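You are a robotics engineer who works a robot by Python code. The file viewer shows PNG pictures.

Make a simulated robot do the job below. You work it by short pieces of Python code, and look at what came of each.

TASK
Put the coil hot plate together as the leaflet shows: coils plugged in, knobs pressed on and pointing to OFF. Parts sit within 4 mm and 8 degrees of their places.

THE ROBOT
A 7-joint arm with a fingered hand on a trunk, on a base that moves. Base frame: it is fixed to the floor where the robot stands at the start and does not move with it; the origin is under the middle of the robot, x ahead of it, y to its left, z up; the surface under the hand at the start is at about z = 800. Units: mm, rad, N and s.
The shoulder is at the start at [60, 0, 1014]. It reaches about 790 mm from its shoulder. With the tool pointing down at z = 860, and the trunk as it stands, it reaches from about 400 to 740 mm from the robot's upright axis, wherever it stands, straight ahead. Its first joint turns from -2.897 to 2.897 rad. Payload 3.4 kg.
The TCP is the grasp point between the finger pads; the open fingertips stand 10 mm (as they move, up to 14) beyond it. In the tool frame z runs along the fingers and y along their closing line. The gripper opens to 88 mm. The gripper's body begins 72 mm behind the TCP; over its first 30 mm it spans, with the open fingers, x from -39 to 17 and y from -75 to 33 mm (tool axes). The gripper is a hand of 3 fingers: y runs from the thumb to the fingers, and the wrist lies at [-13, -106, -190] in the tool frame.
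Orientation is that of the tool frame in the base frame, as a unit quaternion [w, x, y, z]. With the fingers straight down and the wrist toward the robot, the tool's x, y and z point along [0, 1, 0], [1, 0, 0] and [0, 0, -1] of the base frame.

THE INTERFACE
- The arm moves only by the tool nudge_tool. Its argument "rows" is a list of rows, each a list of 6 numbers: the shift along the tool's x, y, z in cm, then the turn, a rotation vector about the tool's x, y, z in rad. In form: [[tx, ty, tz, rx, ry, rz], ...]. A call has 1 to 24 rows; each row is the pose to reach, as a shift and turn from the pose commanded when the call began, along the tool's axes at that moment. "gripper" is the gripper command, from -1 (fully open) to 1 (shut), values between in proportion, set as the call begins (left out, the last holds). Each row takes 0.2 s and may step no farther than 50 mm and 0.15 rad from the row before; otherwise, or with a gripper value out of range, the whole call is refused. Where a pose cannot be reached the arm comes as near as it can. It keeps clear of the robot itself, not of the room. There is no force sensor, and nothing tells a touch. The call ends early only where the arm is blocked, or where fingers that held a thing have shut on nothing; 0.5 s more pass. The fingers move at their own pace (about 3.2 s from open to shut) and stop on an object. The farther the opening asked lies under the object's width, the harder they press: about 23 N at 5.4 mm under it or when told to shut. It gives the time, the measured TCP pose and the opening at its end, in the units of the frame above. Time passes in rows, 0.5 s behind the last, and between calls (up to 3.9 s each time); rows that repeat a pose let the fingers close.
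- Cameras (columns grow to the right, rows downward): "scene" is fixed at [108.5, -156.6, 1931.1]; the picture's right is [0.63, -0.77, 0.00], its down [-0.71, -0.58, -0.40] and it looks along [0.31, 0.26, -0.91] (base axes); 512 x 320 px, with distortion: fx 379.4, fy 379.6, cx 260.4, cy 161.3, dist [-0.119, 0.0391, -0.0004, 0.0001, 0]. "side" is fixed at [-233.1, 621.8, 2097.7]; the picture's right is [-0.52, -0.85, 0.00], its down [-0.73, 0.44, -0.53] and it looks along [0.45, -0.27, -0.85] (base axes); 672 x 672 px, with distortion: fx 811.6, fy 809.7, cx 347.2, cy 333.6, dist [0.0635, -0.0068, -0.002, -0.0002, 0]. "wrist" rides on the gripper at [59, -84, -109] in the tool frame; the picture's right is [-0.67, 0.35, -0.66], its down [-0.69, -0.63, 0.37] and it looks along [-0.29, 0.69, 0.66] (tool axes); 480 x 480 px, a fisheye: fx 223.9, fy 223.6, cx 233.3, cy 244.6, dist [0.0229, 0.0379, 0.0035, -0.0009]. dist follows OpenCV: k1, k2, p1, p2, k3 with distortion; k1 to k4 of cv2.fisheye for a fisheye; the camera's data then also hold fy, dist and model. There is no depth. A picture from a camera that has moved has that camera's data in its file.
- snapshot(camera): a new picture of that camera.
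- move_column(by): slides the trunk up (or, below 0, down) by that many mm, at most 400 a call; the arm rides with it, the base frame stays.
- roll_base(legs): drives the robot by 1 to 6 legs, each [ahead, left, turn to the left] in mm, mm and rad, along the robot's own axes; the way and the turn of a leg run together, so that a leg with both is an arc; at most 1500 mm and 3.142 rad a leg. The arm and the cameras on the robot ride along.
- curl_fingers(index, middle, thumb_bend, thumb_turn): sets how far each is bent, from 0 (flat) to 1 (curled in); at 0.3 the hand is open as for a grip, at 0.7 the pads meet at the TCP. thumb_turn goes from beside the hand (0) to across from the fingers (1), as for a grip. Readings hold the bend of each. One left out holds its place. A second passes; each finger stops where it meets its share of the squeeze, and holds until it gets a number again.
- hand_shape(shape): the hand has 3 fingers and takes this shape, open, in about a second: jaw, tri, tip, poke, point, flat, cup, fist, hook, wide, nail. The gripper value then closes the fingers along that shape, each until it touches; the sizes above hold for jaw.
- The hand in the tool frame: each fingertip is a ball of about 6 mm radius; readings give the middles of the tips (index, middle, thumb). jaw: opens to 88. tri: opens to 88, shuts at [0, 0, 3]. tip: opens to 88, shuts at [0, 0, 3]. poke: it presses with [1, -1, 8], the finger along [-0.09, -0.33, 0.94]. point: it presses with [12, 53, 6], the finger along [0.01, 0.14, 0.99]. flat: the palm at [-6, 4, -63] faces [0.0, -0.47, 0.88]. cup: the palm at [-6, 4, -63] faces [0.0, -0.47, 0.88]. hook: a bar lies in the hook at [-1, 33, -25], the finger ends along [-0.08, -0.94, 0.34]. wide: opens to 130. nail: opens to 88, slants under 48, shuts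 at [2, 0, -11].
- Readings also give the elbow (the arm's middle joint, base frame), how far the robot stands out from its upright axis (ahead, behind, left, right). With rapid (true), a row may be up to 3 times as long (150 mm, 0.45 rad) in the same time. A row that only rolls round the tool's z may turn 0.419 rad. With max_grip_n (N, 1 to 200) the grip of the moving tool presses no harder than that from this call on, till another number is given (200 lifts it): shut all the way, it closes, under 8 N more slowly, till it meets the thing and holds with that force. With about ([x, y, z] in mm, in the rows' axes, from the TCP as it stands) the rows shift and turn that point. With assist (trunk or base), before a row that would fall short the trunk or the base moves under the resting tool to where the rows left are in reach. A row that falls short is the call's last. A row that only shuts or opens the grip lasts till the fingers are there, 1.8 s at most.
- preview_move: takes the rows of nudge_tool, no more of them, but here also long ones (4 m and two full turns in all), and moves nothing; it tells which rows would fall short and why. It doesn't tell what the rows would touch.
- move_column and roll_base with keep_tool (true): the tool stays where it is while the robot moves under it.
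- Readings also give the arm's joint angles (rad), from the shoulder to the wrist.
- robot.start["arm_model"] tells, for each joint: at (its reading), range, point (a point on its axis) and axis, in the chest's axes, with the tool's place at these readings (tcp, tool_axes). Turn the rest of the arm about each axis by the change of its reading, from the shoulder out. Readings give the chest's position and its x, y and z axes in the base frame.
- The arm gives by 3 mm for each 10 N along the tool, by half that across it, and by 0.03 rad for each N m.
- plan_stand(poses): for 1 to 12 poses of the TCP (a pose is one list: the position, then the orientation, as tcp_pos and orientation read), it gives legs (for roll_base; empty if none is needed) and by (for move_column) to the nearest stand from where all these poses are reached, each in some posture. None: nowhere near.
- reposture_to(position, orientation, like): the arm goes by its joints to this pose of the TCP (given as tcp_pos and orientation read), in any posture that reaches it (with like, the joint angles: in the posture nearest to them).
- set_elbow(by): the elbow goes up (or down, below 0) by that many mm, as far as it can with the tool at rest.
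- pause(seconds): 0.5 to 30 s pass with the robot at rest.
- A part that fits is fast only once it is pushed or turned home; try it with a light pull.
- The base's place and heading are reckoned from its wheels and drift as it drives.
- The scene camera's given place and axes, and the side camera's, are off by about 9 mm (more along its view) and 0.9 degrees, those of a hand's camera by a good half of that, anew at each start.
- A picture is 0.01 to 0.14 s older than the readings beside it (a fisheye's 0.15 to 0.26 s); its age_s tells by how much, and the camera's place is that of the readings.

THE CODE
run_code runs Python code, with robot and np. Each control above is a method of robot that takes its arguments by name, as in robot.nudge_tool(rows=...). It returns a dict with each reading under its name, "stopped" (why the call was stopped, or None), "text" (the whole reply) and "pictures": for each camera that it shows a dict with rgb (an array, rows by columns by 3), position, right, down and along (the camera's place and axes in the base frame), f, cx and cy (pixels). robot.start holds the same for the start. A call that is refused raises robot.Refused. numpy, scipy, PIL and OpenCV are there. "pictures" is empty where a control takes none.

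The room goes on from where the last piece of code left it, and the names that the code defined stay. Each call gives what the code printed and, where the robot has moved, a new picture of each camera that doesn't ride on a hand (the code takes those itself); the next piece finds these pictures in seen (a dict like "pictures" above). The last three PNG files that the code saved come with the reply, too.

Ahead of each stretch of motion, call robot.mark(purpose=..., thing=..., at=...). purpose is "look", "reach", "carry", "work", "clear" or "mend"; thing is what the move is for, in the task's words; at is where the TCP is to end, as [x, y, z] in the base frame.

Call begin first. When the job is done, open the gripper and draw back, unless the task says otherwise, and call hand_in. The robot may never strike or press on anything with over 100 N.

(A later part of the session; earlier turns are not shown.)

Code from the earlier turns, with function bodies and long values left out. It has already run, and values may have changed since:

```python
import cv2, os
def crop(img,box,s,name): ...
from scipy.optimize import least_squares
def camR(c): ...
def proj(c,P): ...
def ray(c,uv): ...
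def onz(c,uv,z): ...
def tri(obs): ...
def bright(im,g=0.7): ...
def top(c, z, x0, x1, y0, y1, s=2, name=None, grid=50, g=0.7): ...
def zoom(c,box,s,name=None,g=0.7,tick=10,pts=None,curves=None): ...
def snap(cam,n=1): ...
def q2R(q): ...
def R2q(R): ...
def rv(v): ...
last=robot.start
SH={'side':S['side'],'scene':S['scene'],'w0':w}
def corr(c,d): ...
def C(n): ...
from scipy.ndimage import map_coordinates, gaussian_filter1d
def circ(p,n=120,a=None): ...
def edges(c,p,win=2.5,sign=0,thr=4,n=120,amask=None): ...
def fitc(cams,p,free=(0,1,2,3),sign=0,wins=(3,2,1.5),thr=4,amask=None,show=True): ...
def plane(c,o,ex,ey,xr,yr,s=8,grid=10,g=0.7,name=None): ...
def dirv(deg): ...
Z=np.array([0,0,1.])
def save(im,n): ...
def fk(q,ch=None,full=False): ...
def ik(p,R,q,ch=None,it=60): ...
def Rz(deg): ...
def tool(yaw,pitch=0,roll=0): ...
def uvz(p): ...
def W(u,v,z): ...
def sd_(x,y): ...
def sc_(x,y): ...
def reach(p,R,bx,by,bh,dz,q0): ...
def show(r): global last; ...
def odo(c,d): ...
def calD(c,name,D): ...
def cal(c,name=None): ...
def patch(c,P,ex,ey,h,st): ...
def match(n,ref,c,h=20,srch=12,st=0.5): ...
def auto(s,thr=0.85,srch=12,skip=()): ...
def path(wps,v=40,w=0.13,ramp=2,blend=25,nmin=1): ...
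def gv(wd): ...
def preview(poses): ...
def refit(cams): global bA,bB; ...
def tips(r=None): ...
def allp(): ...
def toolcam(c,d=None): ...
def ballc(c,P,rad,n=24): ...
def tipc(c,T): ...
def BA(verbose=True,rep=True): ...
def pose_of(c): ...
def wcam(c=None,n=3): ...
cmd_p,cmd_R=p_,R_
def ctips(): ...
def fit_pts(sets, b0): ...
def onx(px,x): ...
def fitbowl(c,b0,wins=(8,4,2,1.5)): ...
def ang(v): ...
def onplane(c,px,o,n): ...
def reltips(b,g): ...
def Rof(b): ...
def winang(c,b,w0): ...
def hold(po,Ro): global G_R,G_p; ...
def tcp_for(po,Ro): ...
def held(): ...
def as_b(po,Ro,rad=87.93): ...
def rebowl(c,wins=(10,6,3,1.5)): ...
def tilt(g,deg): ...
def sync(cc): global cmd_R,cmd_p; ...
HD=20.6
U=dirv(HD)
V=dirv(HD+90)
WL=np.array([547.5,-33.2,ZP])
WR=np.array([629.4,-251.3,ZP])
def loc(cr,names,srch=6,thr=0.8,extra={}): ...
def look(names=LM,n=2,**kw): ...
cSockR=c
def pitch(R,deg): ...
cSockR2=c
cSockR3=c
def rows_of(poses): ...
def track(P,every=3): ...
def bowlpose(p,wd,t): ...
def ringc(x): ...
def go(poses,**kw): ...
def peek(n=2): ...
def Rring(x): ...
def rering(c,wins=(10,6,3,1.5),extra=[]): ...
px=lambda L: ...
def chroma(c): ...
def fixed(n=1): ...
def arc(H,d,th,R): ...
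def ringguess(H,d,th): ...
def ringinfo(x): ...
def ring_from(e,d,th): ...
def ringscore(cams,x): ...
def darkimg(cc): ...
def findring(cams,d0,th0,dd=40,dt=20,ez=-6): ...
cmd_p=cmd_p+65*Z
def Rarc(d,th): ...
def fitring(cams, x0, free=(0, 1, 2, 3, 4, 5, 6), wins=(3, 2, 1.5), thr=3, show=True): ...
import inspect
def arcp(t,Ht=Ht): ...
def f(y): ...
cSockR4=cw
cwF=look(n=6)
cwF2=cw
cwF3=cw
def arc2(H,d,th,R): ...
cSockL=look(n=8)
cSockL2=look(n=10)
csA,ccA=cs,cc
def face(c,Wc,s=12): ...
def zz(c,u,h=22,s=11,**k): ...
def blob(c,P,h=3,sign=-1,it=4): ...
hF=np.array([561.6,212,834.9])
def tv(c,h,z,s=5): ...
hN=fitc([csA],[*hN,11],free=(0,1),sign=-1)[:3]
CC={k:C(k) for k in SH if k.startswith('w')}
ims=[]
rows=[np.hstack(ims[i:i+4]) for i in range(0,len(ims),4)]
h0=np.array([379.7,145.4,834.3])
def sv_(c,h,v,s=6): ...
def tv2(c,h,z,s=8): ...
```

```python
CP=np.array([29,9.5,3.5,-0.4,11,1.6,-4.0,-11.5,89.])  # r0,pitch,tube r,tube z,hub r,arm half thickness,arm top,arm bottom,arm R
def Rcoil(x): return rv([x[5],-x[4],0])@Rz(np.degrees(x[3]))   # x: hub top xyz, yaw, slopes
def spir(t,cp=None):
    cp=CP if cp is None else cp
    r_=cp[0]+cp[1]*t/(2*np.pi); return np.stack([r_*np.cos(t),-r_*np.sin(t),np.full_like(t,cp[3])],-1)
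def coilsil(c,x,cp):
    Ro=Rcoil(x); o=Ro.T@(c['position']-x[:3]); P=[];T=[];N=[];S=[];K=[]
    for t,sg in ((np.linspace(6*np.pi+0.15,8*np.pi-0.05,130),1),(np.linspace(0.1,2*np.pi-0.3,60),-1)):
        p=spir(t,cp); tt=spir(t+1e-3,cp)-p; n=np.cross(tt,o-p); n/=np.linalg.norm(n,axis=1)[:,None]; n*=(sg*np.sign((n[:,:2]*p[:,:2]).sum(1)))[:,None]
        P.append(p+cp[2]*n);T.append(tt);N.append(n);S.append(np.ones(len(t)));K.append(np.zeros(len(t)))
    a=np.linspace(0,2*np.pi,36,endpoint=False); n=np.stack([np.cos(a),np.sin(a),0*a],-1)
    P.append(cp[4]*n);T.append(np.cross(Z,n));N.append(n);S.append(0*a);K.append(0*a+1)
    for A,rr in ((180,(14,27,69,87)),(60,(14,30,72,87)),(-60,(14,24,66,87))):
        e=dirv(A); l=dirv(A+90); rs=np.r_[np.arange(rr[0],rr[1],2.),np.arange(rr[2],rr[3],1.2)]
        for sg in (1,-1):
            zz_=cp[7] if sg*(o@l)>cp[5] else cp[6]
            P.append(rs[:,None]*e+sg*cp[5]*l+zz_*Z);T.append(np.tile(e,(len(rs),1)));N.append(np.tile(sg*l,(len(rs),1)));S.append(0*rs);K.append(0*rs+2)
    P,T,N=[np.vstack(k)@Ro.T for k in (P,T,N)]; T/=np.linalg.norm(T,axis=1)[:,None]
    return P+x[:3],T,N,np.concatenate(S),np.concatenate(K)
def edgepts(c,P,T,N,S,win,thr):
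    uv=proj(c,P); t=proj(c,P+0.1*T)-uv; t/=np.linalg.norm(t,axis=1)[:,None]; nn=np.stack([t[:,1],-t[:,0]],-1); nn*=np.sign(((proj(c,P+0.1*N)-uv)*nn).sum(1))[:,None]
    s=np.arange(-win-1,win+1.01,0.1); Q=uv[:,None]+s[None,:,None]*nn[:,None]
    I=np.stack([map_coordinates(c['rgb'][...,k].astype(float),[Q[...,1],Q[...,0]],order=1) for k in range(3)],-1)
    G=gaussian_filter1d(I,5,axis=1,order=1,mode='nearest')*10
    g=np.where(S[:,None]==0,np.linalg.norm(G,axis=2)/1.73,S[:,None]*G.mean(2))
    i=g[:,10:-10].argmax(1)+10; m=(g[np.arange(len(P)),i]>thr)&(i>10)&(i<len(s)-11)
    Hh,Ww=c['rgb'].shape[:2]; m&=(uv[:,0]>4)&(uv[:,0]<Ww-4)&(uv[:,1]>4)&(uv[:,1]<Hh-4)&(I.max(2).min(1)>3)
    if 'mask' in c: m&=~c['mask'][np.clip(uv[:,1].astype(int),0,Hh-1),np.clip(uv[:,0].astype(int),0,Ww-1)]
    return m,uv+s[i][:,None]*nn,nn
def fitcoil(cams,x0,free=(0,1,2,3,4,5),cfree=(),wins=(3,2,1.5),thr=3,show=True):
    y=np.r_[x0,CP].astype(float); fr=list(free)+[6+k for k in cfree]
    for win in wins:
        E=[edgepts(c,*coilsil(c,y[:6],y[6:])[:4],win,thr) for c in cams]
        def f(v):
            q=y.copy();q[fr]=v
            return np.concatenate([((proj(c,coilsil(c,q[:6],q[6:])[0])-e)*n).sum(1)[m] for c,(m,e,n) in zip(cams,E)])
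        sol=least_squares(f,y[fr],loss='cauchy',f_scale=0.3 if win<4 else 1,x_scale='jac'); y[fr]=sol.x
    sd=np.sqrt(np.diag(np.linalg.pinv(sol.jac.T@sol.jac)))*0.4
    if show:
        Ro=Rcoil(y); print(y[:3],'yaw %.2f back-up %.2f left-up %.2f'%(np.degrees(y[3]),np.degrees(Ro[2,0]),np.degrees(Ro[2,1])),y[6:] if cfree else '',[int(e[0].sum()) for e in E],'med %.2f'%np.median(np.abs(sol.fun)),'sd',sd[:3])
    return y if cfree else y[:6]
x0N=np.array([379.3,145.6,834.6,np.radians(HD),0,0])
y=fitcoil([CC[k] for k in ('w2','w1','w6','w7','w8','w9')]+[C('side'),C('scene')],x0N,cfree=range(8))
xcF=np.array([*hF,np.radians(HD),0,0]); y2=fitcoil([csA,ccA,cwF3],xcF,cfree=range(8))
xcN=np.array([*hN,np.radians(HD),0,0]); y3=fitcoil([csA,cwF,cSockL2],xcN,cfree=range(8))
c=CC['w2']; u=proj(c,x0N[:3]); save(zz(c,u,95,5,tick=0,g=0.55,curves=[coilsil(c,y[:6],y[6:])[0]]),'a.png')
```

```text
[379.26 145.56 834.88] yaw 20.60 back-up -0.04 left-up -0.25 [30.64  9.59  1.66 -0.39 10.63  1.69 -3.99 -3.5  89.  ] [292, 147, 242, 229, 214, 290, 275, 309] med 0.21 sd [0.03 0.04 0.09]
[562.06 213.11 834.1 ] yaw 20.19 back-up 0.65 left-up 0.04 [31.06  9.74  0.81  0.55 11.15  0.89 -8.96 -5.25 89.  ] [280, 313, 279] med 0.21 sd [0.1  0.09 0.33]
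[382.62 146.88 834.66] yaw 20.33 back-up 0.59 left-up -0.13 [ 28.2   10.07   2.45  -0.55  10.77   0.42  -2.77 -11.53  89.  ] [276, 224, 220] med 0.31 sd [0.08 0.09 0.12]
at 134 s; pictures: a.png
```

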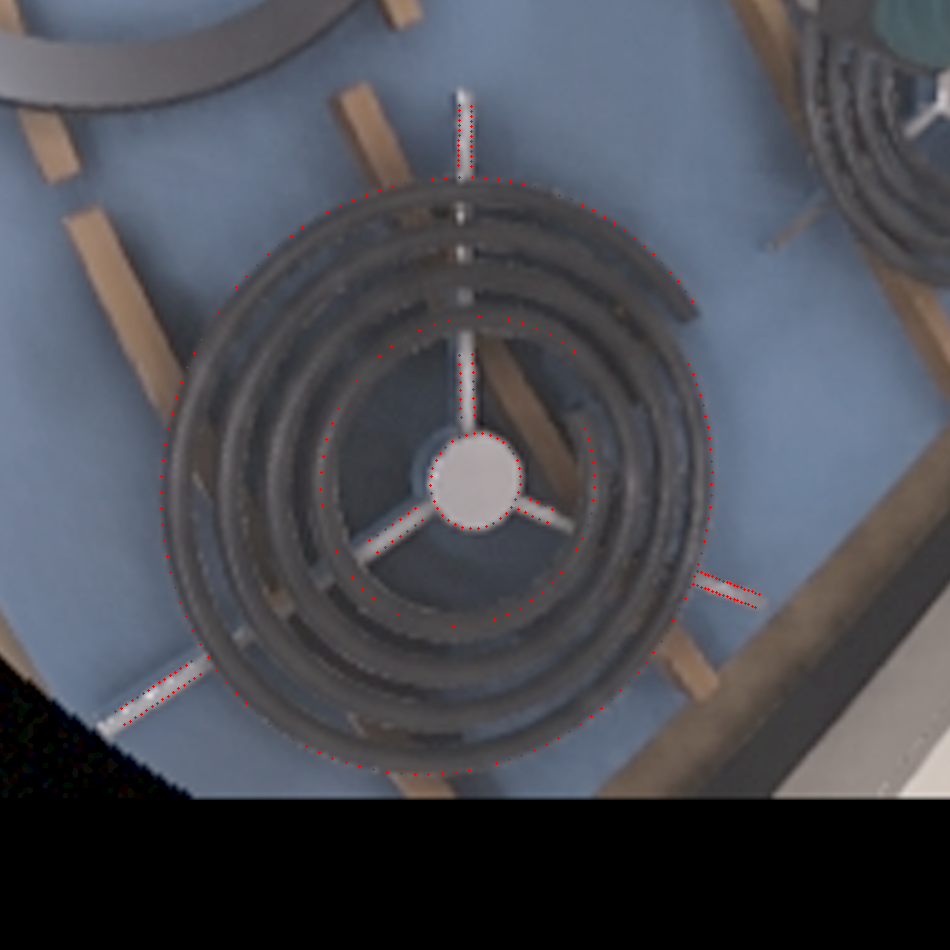

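```python
def coilsil(c,x,cp=None):
    cp=CP if cp is None else cp
    Ro=Rcoil(x); o=Ro.T@(c['position']-x[:3]); P=[];T=[];N=[];S=[];K=[]
    t=np.linspace(6*np.pi+0.15,8*np.pi-0.05,150)
    p=spir(t,cp); tt=spir(t+1e-3,cp)-p; n=np.cross(tt,o-p); n/=np.linalg.norm(n,axis=1)[:,None]; n*=(np.sign((n[:,:2]*p[:,:2]).sum(1)))[:,None]
    P.append(p+cp[2]*n);T.append(tt);N.append(n);S.append(np.ones(len(t)));K.append(np.zeros(len(t)))
    a=np.linspace(0,2*np.pi,48,endpoint=False); n=np.stack([np.cos(a),np.sin(a),0*a],-1)
    P.append(cp[4]*n);T.append(np.cross(Z,n));N.append(n);S.append(0*a);K.append(0*a+1)
    for A,rr in ((180,(14,27,69,87)),(60,(14,30,72,87)),(-60,(14,24,66,87))):
        e=dirv(A); l=dirv(A+90); rs=np.r_[np.arange(rr[0],rr[1],2.),np.arange(rr[2],rr[3],1.2)]
        for sg in (1,-1):
            P.append(rs[:,None]*e+sg*cp[5]*l+cp[6]*Z);T.append(np.tile(e,(len(rs),1)));N.append(np.tile(sg*l,(len(rs),1)));S.append(0*rs-1);K.append(0*rs+2)
    P,T,N=[np.vstack(k)@Ro.T for k in (P,T,N)]; T/=np.linalg.norm(T,axis=1)[:,None]
    return P+x[:3],T,N,np.concatenate(S),np.concatenate(K)
y=fitcoil([CC[k] for k in ('w2','w1','w6','w7','w8','w9')]+[C('side'),C('scene')],x0N,cfree=(0,1,2,3,4,5,6))
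y=fitcoil([CC[k] for k in ('w2','w1','w6','w7','w8','w9')]+[C('side'),C('scene')],x0N,cfree=(1,3,4,5,6))
CP=y[6:].copy()
xcF=fitcoil([csA,ccA,cwF3],xcF); xcN=fitcoil([csA,cwF,cSockL2],xcN)
xcF[2]=xcN[2]=834.8; xcF[4:]=0; xcN[4:]=0
xcF=fitcoil([csA,ccA,cwF3],xcF,free=(0,1,3)); xcN=fitcoil([csA,cwF,cSockL2],xcN,free=(0,1,3))
def cgrasp(x,pit=-3): 
    yw=np.degrees(x[3]); return x[:3]+Rz(yw)@[51,11.8,-0.7],tool(yw+6,pit)
pg,Rg=cgrasp(xcN); print(pg)
wps=[(cmd_p+[0,0,28],cmd_R),(np.array([478,50,915]),tool(32,-1)),(pg+[2,-5,62],Rg),(pg+28*Z,Rg)]
P=path(wps,v=36,ramp=3,blend=20); print(len(P)); track(P); preview(P)
```

```text
[379.27 145.52 834.89] yaw 20.58 back-up -0.09 left-up -0.09 [ 28.89   9.87   2.42  -0.58  10.64   1.63  -3.88 -11.5   89.  ] [317, 139, 231, 215, 214, 264, 294, 308] med 0.20 sd [0.03 0.04 0.08]
[379.28 145.53 834.9 ] yaw 20.58 back-up 0.03 left-up -0.05 [ 29.     9.52   3.5   -0.88  10.65   1.64  -3.91 -11.5   89.  ] [316, 140, 229, 216, 215, 261, 299, 311] med 0.20 sd [0.03 0.04 0.08]
[562.24 213.25 834.62] yaw 20.18 back-up 0.52 left-up -0.04  [283, 297, 288] med 0.20 sd [0.08 0.07 0.14]
[382.59 147.06 834.72] yaw 20.31 back-up 0.50 left-up -0.09  [307, 206, 209] med 0.20 sd [0.07 0.07 0.06]
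[562.3  213.21 834.8 ] yaw 20.23 back-up 0.00 left-up 0.00  [279, 300, 288] med 0.20 sd [0.06 0.06 0.  ]
[382.7 147.2 834.8] yaw 20.26 back-up 0.00 left-up 0.00  [306, 206, 215] med 0.20 sd [0.06 0.07 0.  ]
[426.46 175.92 834.1 ]
13
1 [ 0.37  0.37 -0.53  2.19  1.28  0.8  -2.17] 0.0
4 [ 0.21  0.19 -0.48  2.33  1.28  0.62 -2.02] 0.0
7 [ 0.    0.07 -0.29  2.48  1.65  0.31 -2.03] 0.0
10 [-0.95  0.14 -0.8   2.56  2.86  0.21 -2.84] 26.1
13 [-1.02  0.35 -0.8   2.54  2.86  0.35 -2.61] 0.0
13 every row is in reach
fingertips at the last pose, as now bent (base frame): [[440.0, 188.0, 859.0], [445.0, 175.0, 860.0], [406.0, 166.0, 859.0]]
at 134 s; pictures: scene, side
```

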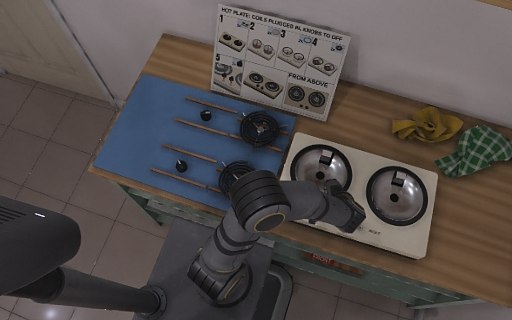

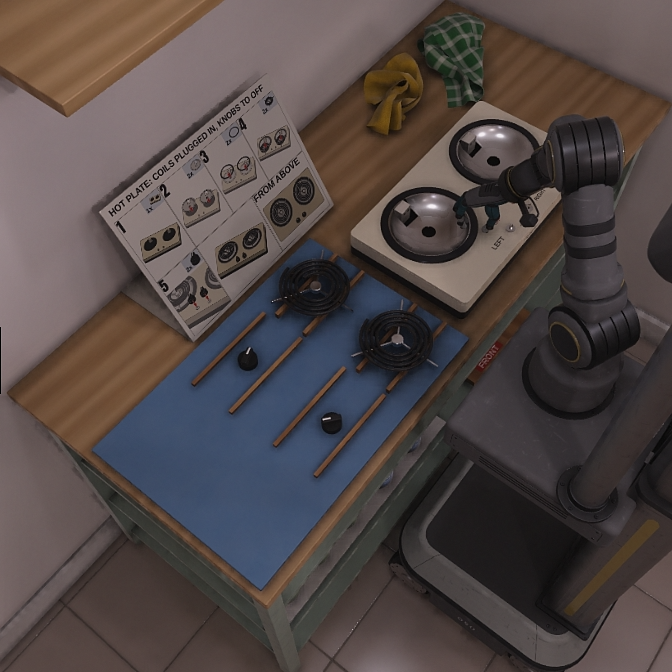

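```python
print([(j['range'],j['point'],j['axis']) for j in robot.start['arm_model']['joints']] if 'joints' in robot.start['arm_model'] else robot.start['arm_model'])
xL=np.array([*(WL[:2]-0.5*V[:2]),887.6,np.radians(HD),0,0]); xR=np.array([*(WR[:2]-0.5*V[:2]),887.6,np.radians(HD),0,0])
pF,RF=cgrasp(xcF); pN,RN=cgrasp(xcN); pL,RL=cgrasp(xL); pR,RR=cgrasp(xR)
up=lambda p,z=930: np.array([p[0],p[1],z])
wps=[(up(cmd_p),cmd_R),(up(pF),RF),(pF,RF),(up(pF),RF),(up(pR),RR),(pR,RR),(up(pR),RR),(up(pL),tool(5)),(up(pN),RN),(pN,RN),(up(pN),RN),(up(pL),RL),(pL,RL)]
P=path(wps,v=20,ramp=1,blend=5); q=np.array(last['joint angles']); ch=last['chest position']
for i,(p,R) in enumerate(P):
    Rb=Rz(20.6); q,e=ik(Rb.T@(p-[ch[0],ch[1],0]),Rb.T@R,q,np.array([0,0,ch[2]]),it=15)
    if i%3==0: print(p.round(),q,round(e,1))
```

```text
{'at': [-0.05096, -0.2632, -0.46461, 1.9539, 0.1885, 0.83881, -0.51941], 'range': [[-2.86234, 2.86234], [-1.46608, 2.05949], [-2.56563, 2.56563], [0.03491, 2.56563], [-2.86234, 2.86234], [-2.00713, 2.00713], [-3.00197, 3.00197]], 'point': [[60.5, -0.3, -153.2], [60.6, -0.4, 0.3], [40.4, -1.4, 75.8], [23.5, -17.7, 259.7], [117.8, -60.0, 278.9], [311.6, -138.0, 248.0], [353.7, -138.0, 192.1]], 'axis': [[-0.0006, 0.0004, -1.0], [-0.051, 0.9987, 0.0004], [-0.2592, -0.0136, 0.9657], [0.3866, 0.9149, 0.1167], [0.9178, -0.3692, -0.1459], [0.3967, 0.868, 0.2987], [0.6013, 0.0002, -0.799]], 'slides': [False, False, False, False, False, False, False], 'tcp': [417.4, -125.3, 58.2], 'tool_axes': [[0.0, 1.0, 0.0002], [1.0, 0.0, -0.0006], [-0.0006, 0.0002, -1.0]]}
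[491. -96. 896.] [ 0.36  0.37 -0.53  2.19  1.27  0.8  -2.16] 0.0
[499. -72. 930.] [ 0.27  0.24 -0.54  2.2   1.16  0.75 -1.97] 0.0
[518. -15. 930.] [ 0.15  0.22 -0.46  2.22  1.23  0.6  -1.85] 0.0
[538.  41. 930.] [ 0.04  0.24 -0.38  2.19  1.29  0.47 -1.73] 0.0
[557.  98. 930.] [-0.07  0.3  -0.32  2.11  1.29  0.35 -1.56] 0.0
[576. 154. 930.] [-0.21  0.38 -0.32  1.99  1.19  0.26 -1.29] 0.0
[595. 210. 930.] [-0.43  0.52 -0.45  1.83  1.04  0.25 -0.95] 0.0
[606. 242. 904.] [-0.45  0.65 -0.42  1.72  1.06  0.21 -0.88] 0.0
[606. 242. 844.] [-0.06  0.75  0.06  1.71  1.18 -0.04 -1.2 ] 0.0
[606. 242. 884.] [-0.4   0.68 -0.36  1.72  1.2   0.17 -1.04] 0.0
[608. 228. 930.] [-0.54  0.6  -0.56  1.74  1.06  0.3  -0.87] 0.0
[617. 169. 930.] [-0.33  0.53 -0.46  1.81  1.17  0.31 -1.13] 0.0
[625. 110. 930.] [-0.15  0.51 -0.43  1.83  1.25  0.38 -1.34] 0.0
[634.  51. 930.] [-0.01  0.53 -0.44  1.81  1.28  0.49 -1.48] 0.0
[642.  -8. 930.] [ 0.11  0.57 -0.47  1.75  1.29  0.61 -1.56] 0.0
[651. -67. 930.] [ 0.24  0.65 -0.49  1.64  1.28  0.73 -1.61] 0.0
[ 659. -126.  930.] [ 0.37  0.75 -0.52  1.49  1.26  0.86 -1.63] 0.0
[ 668. -185.  930.] [ 0.51  0.87 -0.53  1.28  1.25  0.98 -1.61] 0.0
[ 673. -223.  908.] [ 0.62  1.01 -0.52  1.11  1.27  1.03 -1.62] 0.0
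[ 673. -223.  925.] [ 0.61  0.98 -0.53  1.1   1.25  1.06 -1.59] 0.0
[ 654. -171.  930.] [ 0.44  0.78 -0.55  1.45  1.26  0.88 -1.59] 0.0
[ 633. -115.  930.] [ 0.26  0.61 -0.56  1.71  1.28  0.68 -1.54] 0.0
[612. -60. 930.] [ 0.07  0.48 -0.57  1.91  1.27  0.47 -1.4 ] 0.0
[590.  -4. 930.] [-0.16  0.38 -0.61  2.04  1.16  0.29 -1.13] 0.0
[550.  40. 930.] [-0.21  0.24 -0.53  2.21  1.24  0.18 -1.25] 0.0
[510.  84. 930.] [-0.23  0.11 -0.39  2.35  1.44  0.08 -1.47] 0.0
[470. 128. 930.] [-0.73  0.03 -0.73  2.46  2.54  0.03 -2.53] 0.5
[430. 172. 930.] [-2.13  0.1  -1.95  2.54  2.85  0.05 -2.72] 0.0
[426. 176. 875.] [-1.15  0.31 -0.94  2.55  2.78  0.31 -2.53] 0.0
[426. 176. 853.] [-1.08  0.44 -0.86  2.53  2.78  0.41 -2.47] 0.0
[426. 176. 913.] [-1.58  0.14 -1.38  2.55  2.86  0.13 -2.7 ] 0.0
[455. 145. 930.] [-2.22  0.01 -2.18  2.5   2.46  0.07 -2.5 ] 0.0
[495. 101. 930.] [-1.86 -0.19 -2.    2.4   1.91  0.03 -2.2 ] 0.0
[535.  57. 930.] [-1.62 -0.57 -1.84  2.25  1.84 -0.21 -2.47] 0.0
[576.  13. 930.] [-1.58 -0.84 -1.83  2.07  1.92 -0.38 -2.79] 0.0
[591.  -5. 893.] [-1.66 -0.92 -1.97  2.    1.84 -0.33 -2.8 ] 0.0
at 134 s; pictures: none, as the robot has not moved
```

```python
wps=[(cmd_p+[2,4,26],cmd_R),(np.array([570,130,912]),tool(30,-2)),(pF+[-2,-8,62],RF),(pF+26*Z,RF)]
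P=path(wps,v=38,ramp=3,blend=20); print(len(P))
robot.mark(purpose='reach',thing='coil',at=[float(v) for v in pF])
r=go(P,gripper=gv(47))
cw=look(n=4); cs,cc=fixed(2)
def handmask():
    m=np.zeros((480,480),np.uint8)
    cv2.fillPoly(m,[np.array([(480,225),(420,250),(400,240),(360,212),(300,196),(255,212),(225,240),(222,275),(250,285),(235,305),(195,312),(192,335),(265,348),(320,318),(372,375),(378,430),(420,460),(480,460)],np.int32)],1)
    return m>0
HM=handmask()
def mk(c): c=dict(c); c['mask']=HM; return c
xw=fitcoil([mk(cw)],xcF); xw=fitcoil([mk(cw)],xcF,free=(0,1,2,3))
print(pF-cmd_p)
zoom(cw,(0,0,480,480),2,'c.png',tick=0,curves=[coilsil(cw,xw)[0]])
save(zz(cs,proj(cs,cmd_p),60,8,tick=0,g=0.55),'a.png')
```

```text
15
{'stopped': None, 'time_s': 138.1, 'tcp_pos': [604.1, 242.1, 860.6], 'orientation': [0.011, 0.527, 0.849, 0.024], 'grip_width': 46.3, 'bend': [0.48, 0.49, 0.5, 1.0], 'fingertips': [[4.6, 30.0, 3.3], [-9.4, 28.9, 3.3], [-0.1, -29.9, 1.8]], 'joint angles': [-0.222, 0.703, -0.136, 1.733, 1.417, 0.061, -1.342], 'robot x, y, heading': [74.1, -35.8, 0.36], 'chest position': [72.3, -34.8, 1080.6]}
rows 15 meas-cmd [-1.97  0.18  0.5 ] [0.34 0.17 0.12]
loc ['l1', 'l2', 'l3', 'l5', 'l6', 'l8', 'iring'] [-0.25 -0.17 -0.21] [-0.05  0.05  0.01] res 0.19
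sync [-2.08 -0.25  0.72] [0.31 0.22 0.24]
[562.55 213.   834.75] yaw 20.30 back-up 0.05 left-up 0.15  [303] med 0.20 sd [0.05 0.07 0.09]
[562.57 213.03 834.7 ] yaw 20.27 back-up 0.00 left-up 0.00  [301] med 0.20 sd [0.04 0.05 0.09]
[  2.08   0.25 -26.72]
at 138 s; pictures: scene, side, c.png, a.png
```

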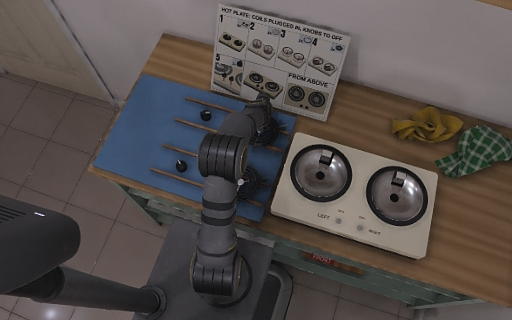

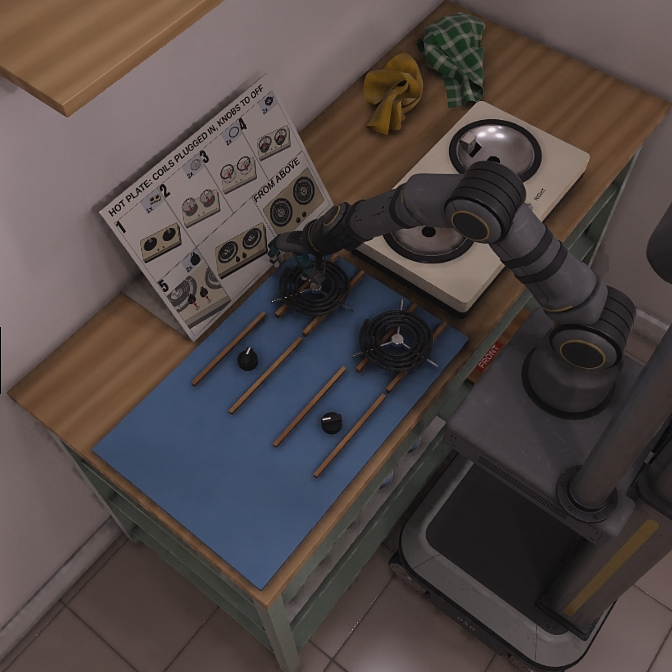

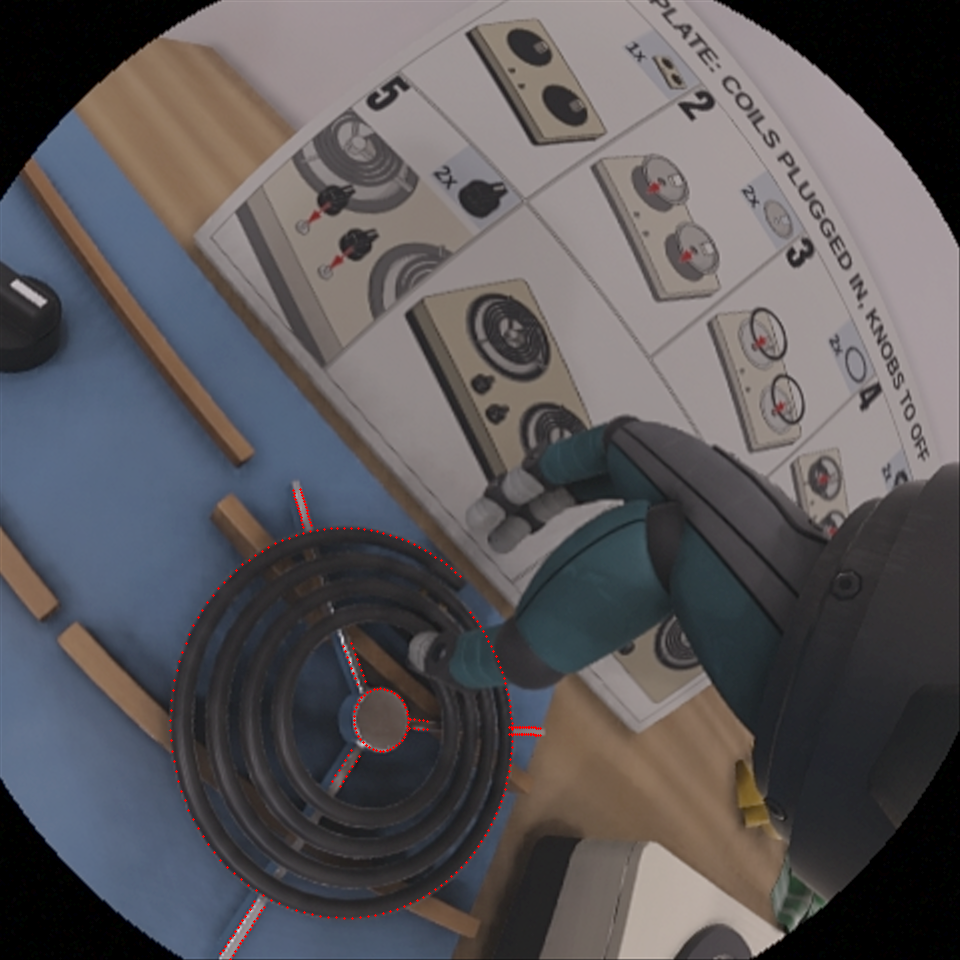

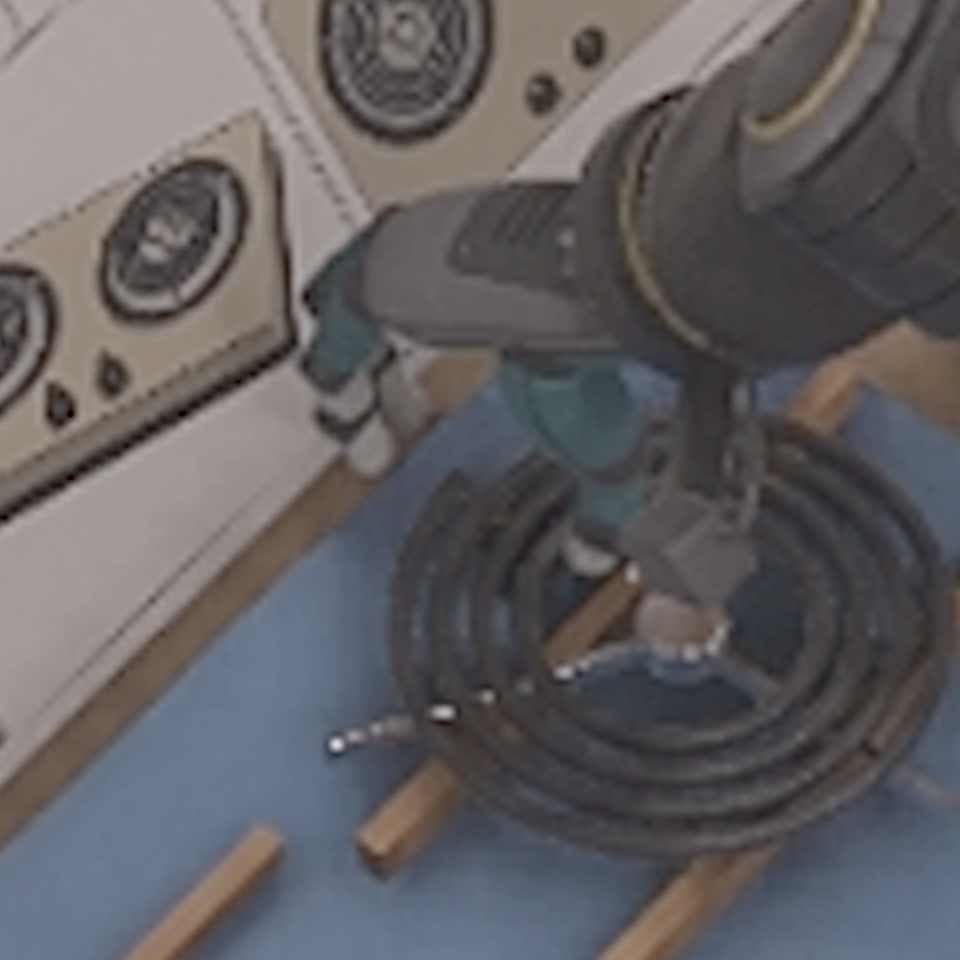

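```python
cCoilF=cw=look(n=10); xcF=xw.copy(); pF,RF=cgrasp(xcF)
Ro=Rcoil(xcF)
ims=[plane(cw,[xcF[0],xcF[1],z],-Ro[:,1],Ro[:,0],(-40,30),(-15,80),8,grid=10,g=0.4) for z in (834,823)]
save(np.hstack(ims),'a.png')
print([Ro.T@(pF+RF@np.array(t)-xcF[:3]) for t in last['fingertips']])
zoom(cw,(140,270,260,390),8,'c.png',tick=0,g=0.4)
```

```text
loc ['l1', 'l2', 'l3', 'l5', 'l6', 'l8', 'iring'] [-0.25 -0.17 -0.21] [-0.05  0.05  0.01] res 0.19
sync [-0. -0. -0.] [ 0.  0. -0.]
[array([80.49, 19.52, -2.43]), array([80.86,  5.49, -2.48]), array([21.41,  8.59, -4.06])]
at 138 s; pictures: a.png, c.png
```

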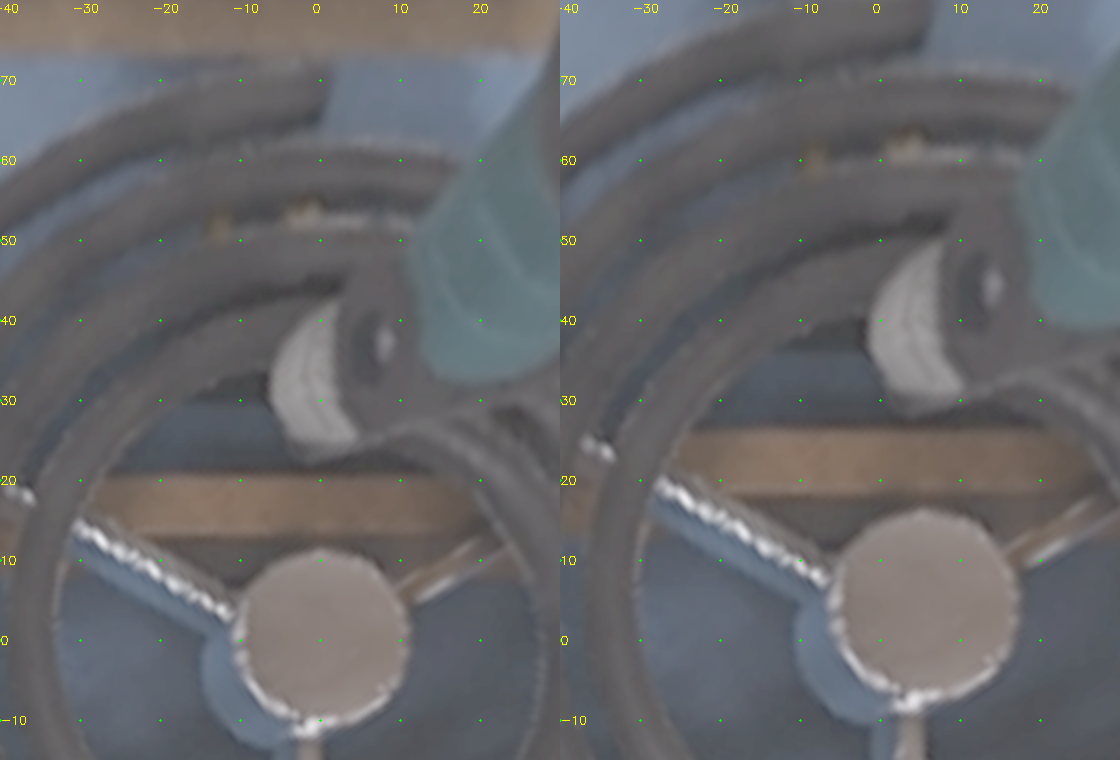

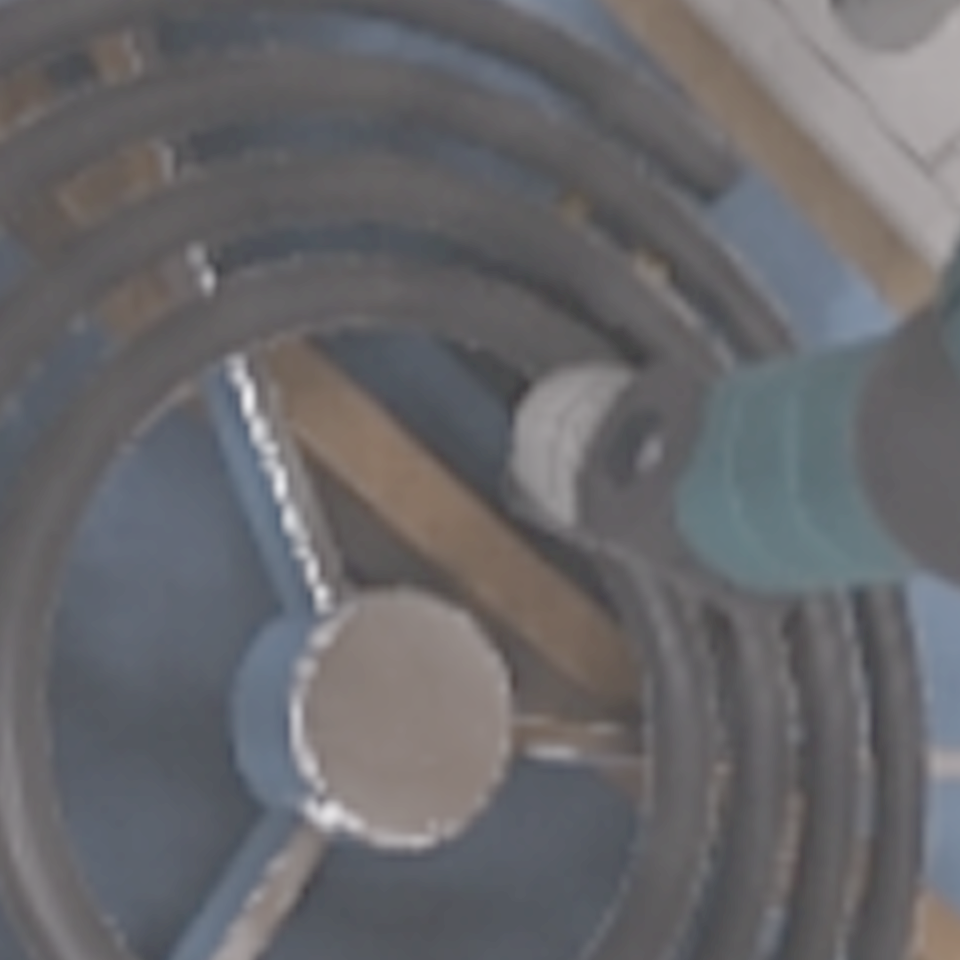

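```python
def cgrasp(x,pit=-2): 
    yw=np.degrees(x[3]); return x[:3]+Rz(yw)@[51.5,12.8,-1.3],tool(yw+6,pit)
pF,RF=cgrasp(xcF)
r=go(path([(pF+0.5*Z-0.5*(pF-cmd_p)*[1,1,0],RF)],v=12,ramp=2))
cw=look(n=3)
xw=fitcoil([mk(cw)],xcF,free=(0,1,2,3))
print([Rcoil(xw).T@(t-xw[:3]) for t in ctips()])
zoom(cw,(60,170,340,450),3.5,'c.png',tick=0,g=0.5)
```

```text
{'stopped': None, 'time_s': 139.6, 'tcp_pos': [604.7, 239.8, 834.4], 'orientation': [0.014, 0.527, 0.849, 0.016], 'grip_width': 46.9, 'bend': [0.48, 0.49, 0.5, 1.0], 'fingertips': [[4.6, 30.0, 3.3], [-9.4, 28.9, 3.3], [-0.1, -30.7, 2.0]], 'joint angles': [0.002, 0.775, 0.143, 1.705, 1.285, -0.087, -1.351], 'robot x, y, heading': [74.1, -35.8, 0.36], 'chest position': [72.3, -34.9, 1080.2]}
rows 5 meas-cmd [-0.52 -2.47  0.5 ] [-0.18 -0.54  0.07]
loc ['l2', 'l3', 'l5', 'l6', 'l8', 'iring'] [ 0.77 -0.62 -0.61] [-0.08  0.01 -0.01] res 0.23
sync [-0.1  -0.6   1.97] [-0.13 -0.59  0.15]
[562.99 213.58 834.19] yaw 20.09 back-up 0.00 left-up 0.00  [264] med 0.20 sd [0.04 0.05 0.07]
[array([78.65, 19.79, -0.36]), array([79.1 ,  5.76, -0.31]), array([18.84,  8.42, -1.64])]
at 140 s; pictures: scene, side, c.png
```

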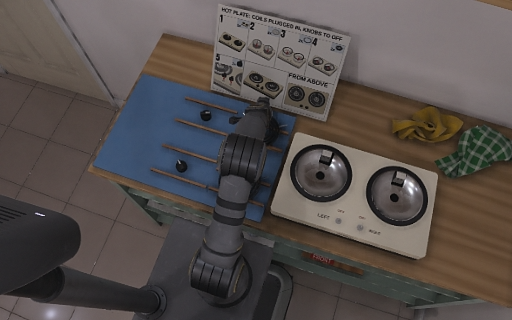

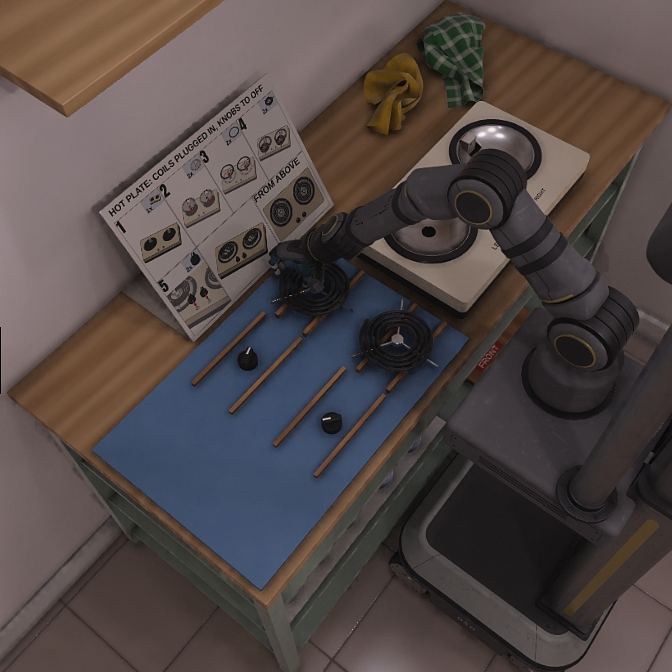

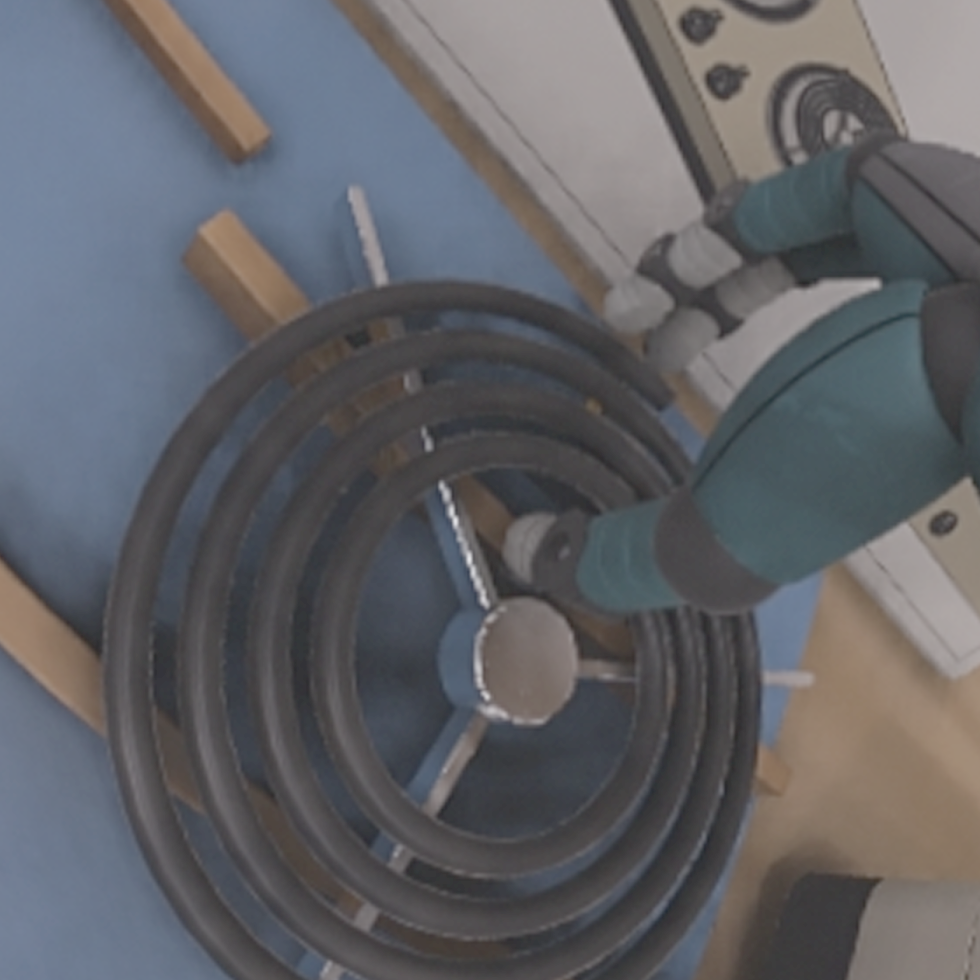

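```python
pF,RF=cgrasp(xw); print(pF-cmd_p)
r=go([(pF,RF),(pF,RF)])
cw=look(n=2); xw=fitcoil([mk(cw)],xw,free=(0,1,2,3)); T=[Rcoil(xw).T@(t-xw[:3]) for t in ctips()]; print(T)
if max(t[2] for t in T)<-2.3:
    r=go([(cmd_p,cmd_R)],gripper=1,max_grip_n=20)
    cw=look(n=3); xw=fitcoil([mk(cw)],xw,wins=(6,4,3,2,1.5)); T=[Rcoil(xw).T@(t-xw[:3]) for t in ctips()]; print(T)
zoom(cw,(60,170,340,450),3.5,'c.png',tick=0,g=0.5)
```

```text
[ 1.83  1.61 -2.98]
{'stopped': None, 'time_s': 140.4, 'tcp_pos': [604.4, 241.2, 832.1], 'orientation': [0.01, 0.531, 0.847, 0.013], 'grip_width': 50.5, 'bend': [0.48, 0.49, 0.45, 1.0], 'fingertips': [[4.6, 30.0, 3.3], [-9.4, 28.9, 3.3], [0.3, -31.2, 3.5]], 'joint angles': [-0.094, 0.782, 0.028, 1.688, 1.395, -0.031, -1.391], 'robot x, y, heading': [74.1, -35.8, 0.36], 'chest position': [72.2, -35.0, 1080.3]}
rows 2 meas-cmd [-2.56 -2.09 -0.79] [-0.22  0.04 -0.26]
loc ['l2', 'l3', 'l5', 'l6', 'l8', 'iring'] [ 0.95 -0.13 -0.42] [-0.06  0.07 -0.13] res 0.31
sync [-1.51 -0.27 -0.18] [-0.14  0.2  -0.23]
[563.35 214.56 834.74] yaw 20.29 back-up 0.00 left-up 0.00  [259] med 0.20 sd [0.04 0.05 0.07]
[array([78.85, 19.6 , -4.41]), array([79.12,  5.56, -4.44]), array([18.39,  9.38, -6.48])]
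{'stopped': None, 'time_s': 142.1, 'tcp_pos': [604.6, 241.3, 832.3], 'orientation': [0.011, 0.531, 0.847, 0.013], 'grip_width': 26.2, 'bend': [0.62, 0.67, 0.56, 1.0], 'fingertips': [[5.0, 15.8, 2.8], [-8.7, 12.2, 1.0], [0.8, -22.8, 1.9]], 'joint angles': [-0.094, 0.782, 0.028, 1.688, 1.395, -0.031, -1.391], 'robot x, y, heading': [74.1, -35.8, 0.36], 'chest position': [72.2, -34.9, 1080.3]}
rows 1 meas-cmd [-0.85 -1.72 -0.41] [-0.14 -0.26 -0.03]
loc ['l2', 'l3', 'l5', 'l6', 'l8', 'iring'] [ 0.51  0.03 -0.58] [-0.05  0.08 -0.11] res 0.31
sync [-0.11  0.07 -0.03] [-0.06 -0.06  0.02]
[562.28 219.1  838.54] yaw 14.16 back-up 4.87 left-up 6.10  [263] med 0.20 sd [0.05 0.05 0.07]
[array([ 61.15,  19.57, -15.61]), array([ 60.57,   5.68, -12.33]), array([ 24.36,   7.82, -11.48])]
at 142 s; pictures: scene, side, c.png
```

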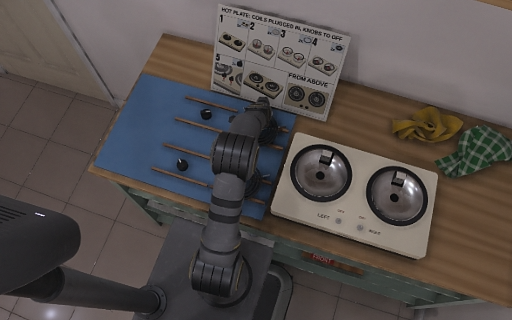

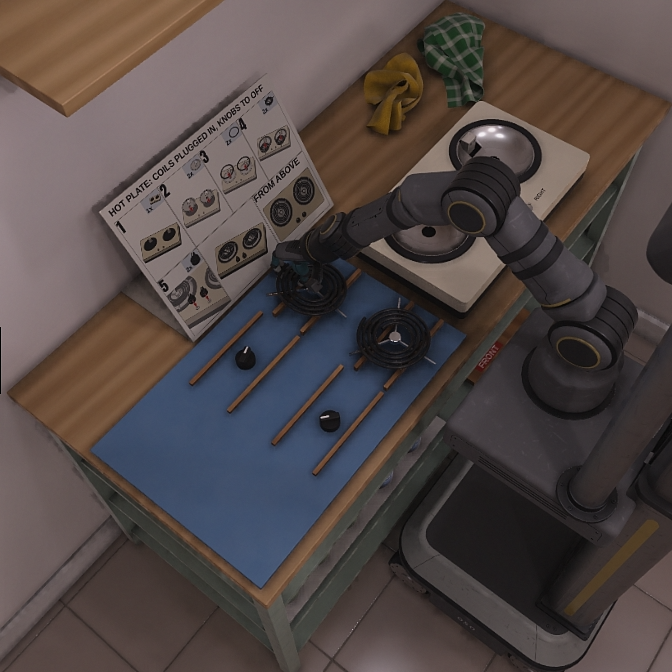

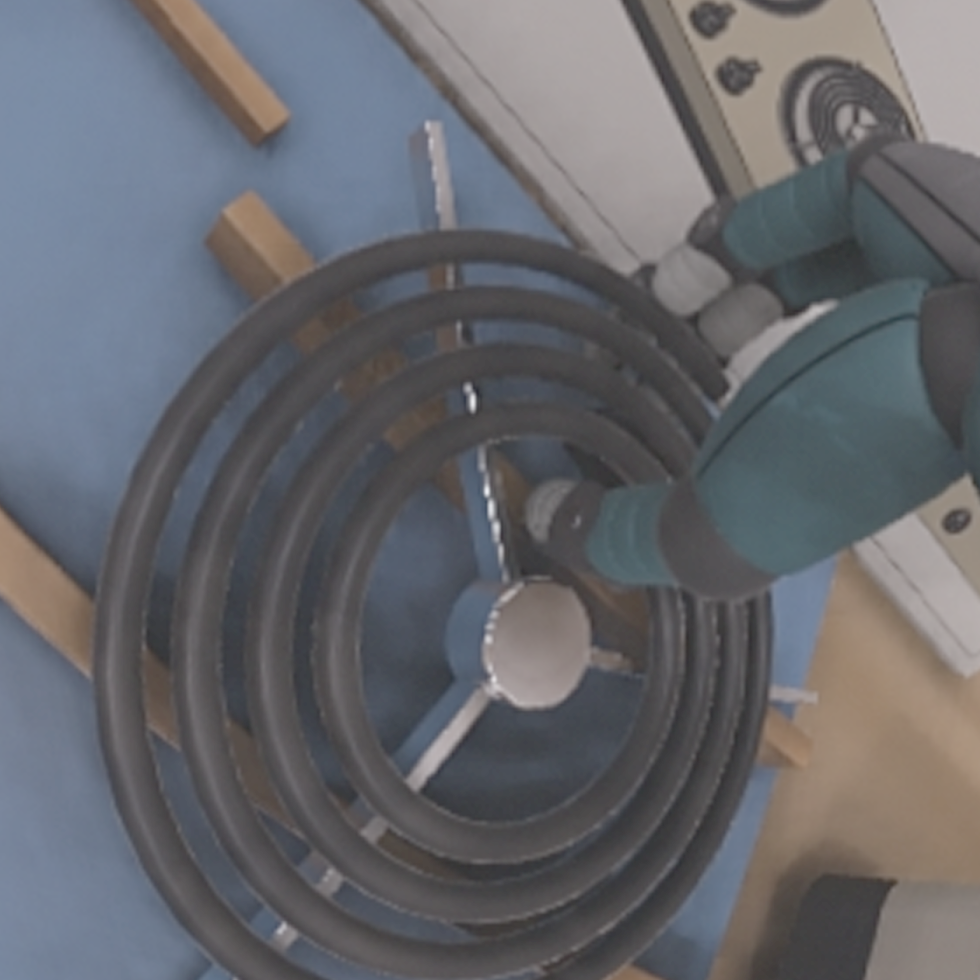

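```python
cPop=look(n=8)
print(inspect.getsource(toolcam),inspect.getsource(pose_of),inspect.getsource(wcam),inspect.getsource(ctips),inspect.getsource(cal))
a=zoom(cCoilF,(215,195,335,290),5,tick=10,g=0.5);b=zoom(cwF,(215,195,335,290),5,tick=10,g=0.5)
c=zoom(cPop,(215,195,335,290),5,tick=10,g=0.5);d_=zoom(C('w0'),(215,195,335,290),5,tick=10,g=0.5)
save(np.vstack([np.hstack([a,b]),np.hstack([c,d_])]),'a.png')
ims=[zoom(k,(180,265,300,360),5,tick=10,g=0.5) for k in (cCoilF,cwF,cPop,C('w0'))]
save(np.vstack([np.hstack(ims[:2]),np.hstack(ims[2:])]),'b.png')
zoom(csA,(445,185,510,245),15,'c.png',g=0.5,tick=0)
```

```text
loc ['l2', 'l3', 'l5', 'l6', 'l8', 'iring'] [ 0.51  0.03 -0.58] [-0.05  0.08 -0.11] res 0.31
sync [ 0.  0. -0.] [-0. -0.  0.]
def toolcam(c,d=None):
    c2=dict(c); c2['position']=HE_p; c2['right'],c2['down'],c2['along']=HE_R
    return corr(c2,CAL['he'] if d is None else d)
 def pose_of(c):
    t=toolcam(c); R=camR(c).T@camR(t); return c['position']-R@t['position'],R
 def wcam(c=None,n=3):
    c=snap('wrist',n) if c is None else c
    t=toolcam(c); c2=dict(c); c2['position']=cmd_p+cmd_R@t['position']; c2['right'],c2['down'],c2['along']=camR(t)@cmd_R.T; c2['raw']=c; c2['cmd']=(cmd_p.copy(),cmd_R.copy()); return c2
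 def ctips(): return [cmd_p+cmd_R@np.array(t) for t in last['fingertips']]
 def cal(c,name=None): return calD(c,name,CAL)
at 142 s; pictures: a.png, b.png, c.png
```

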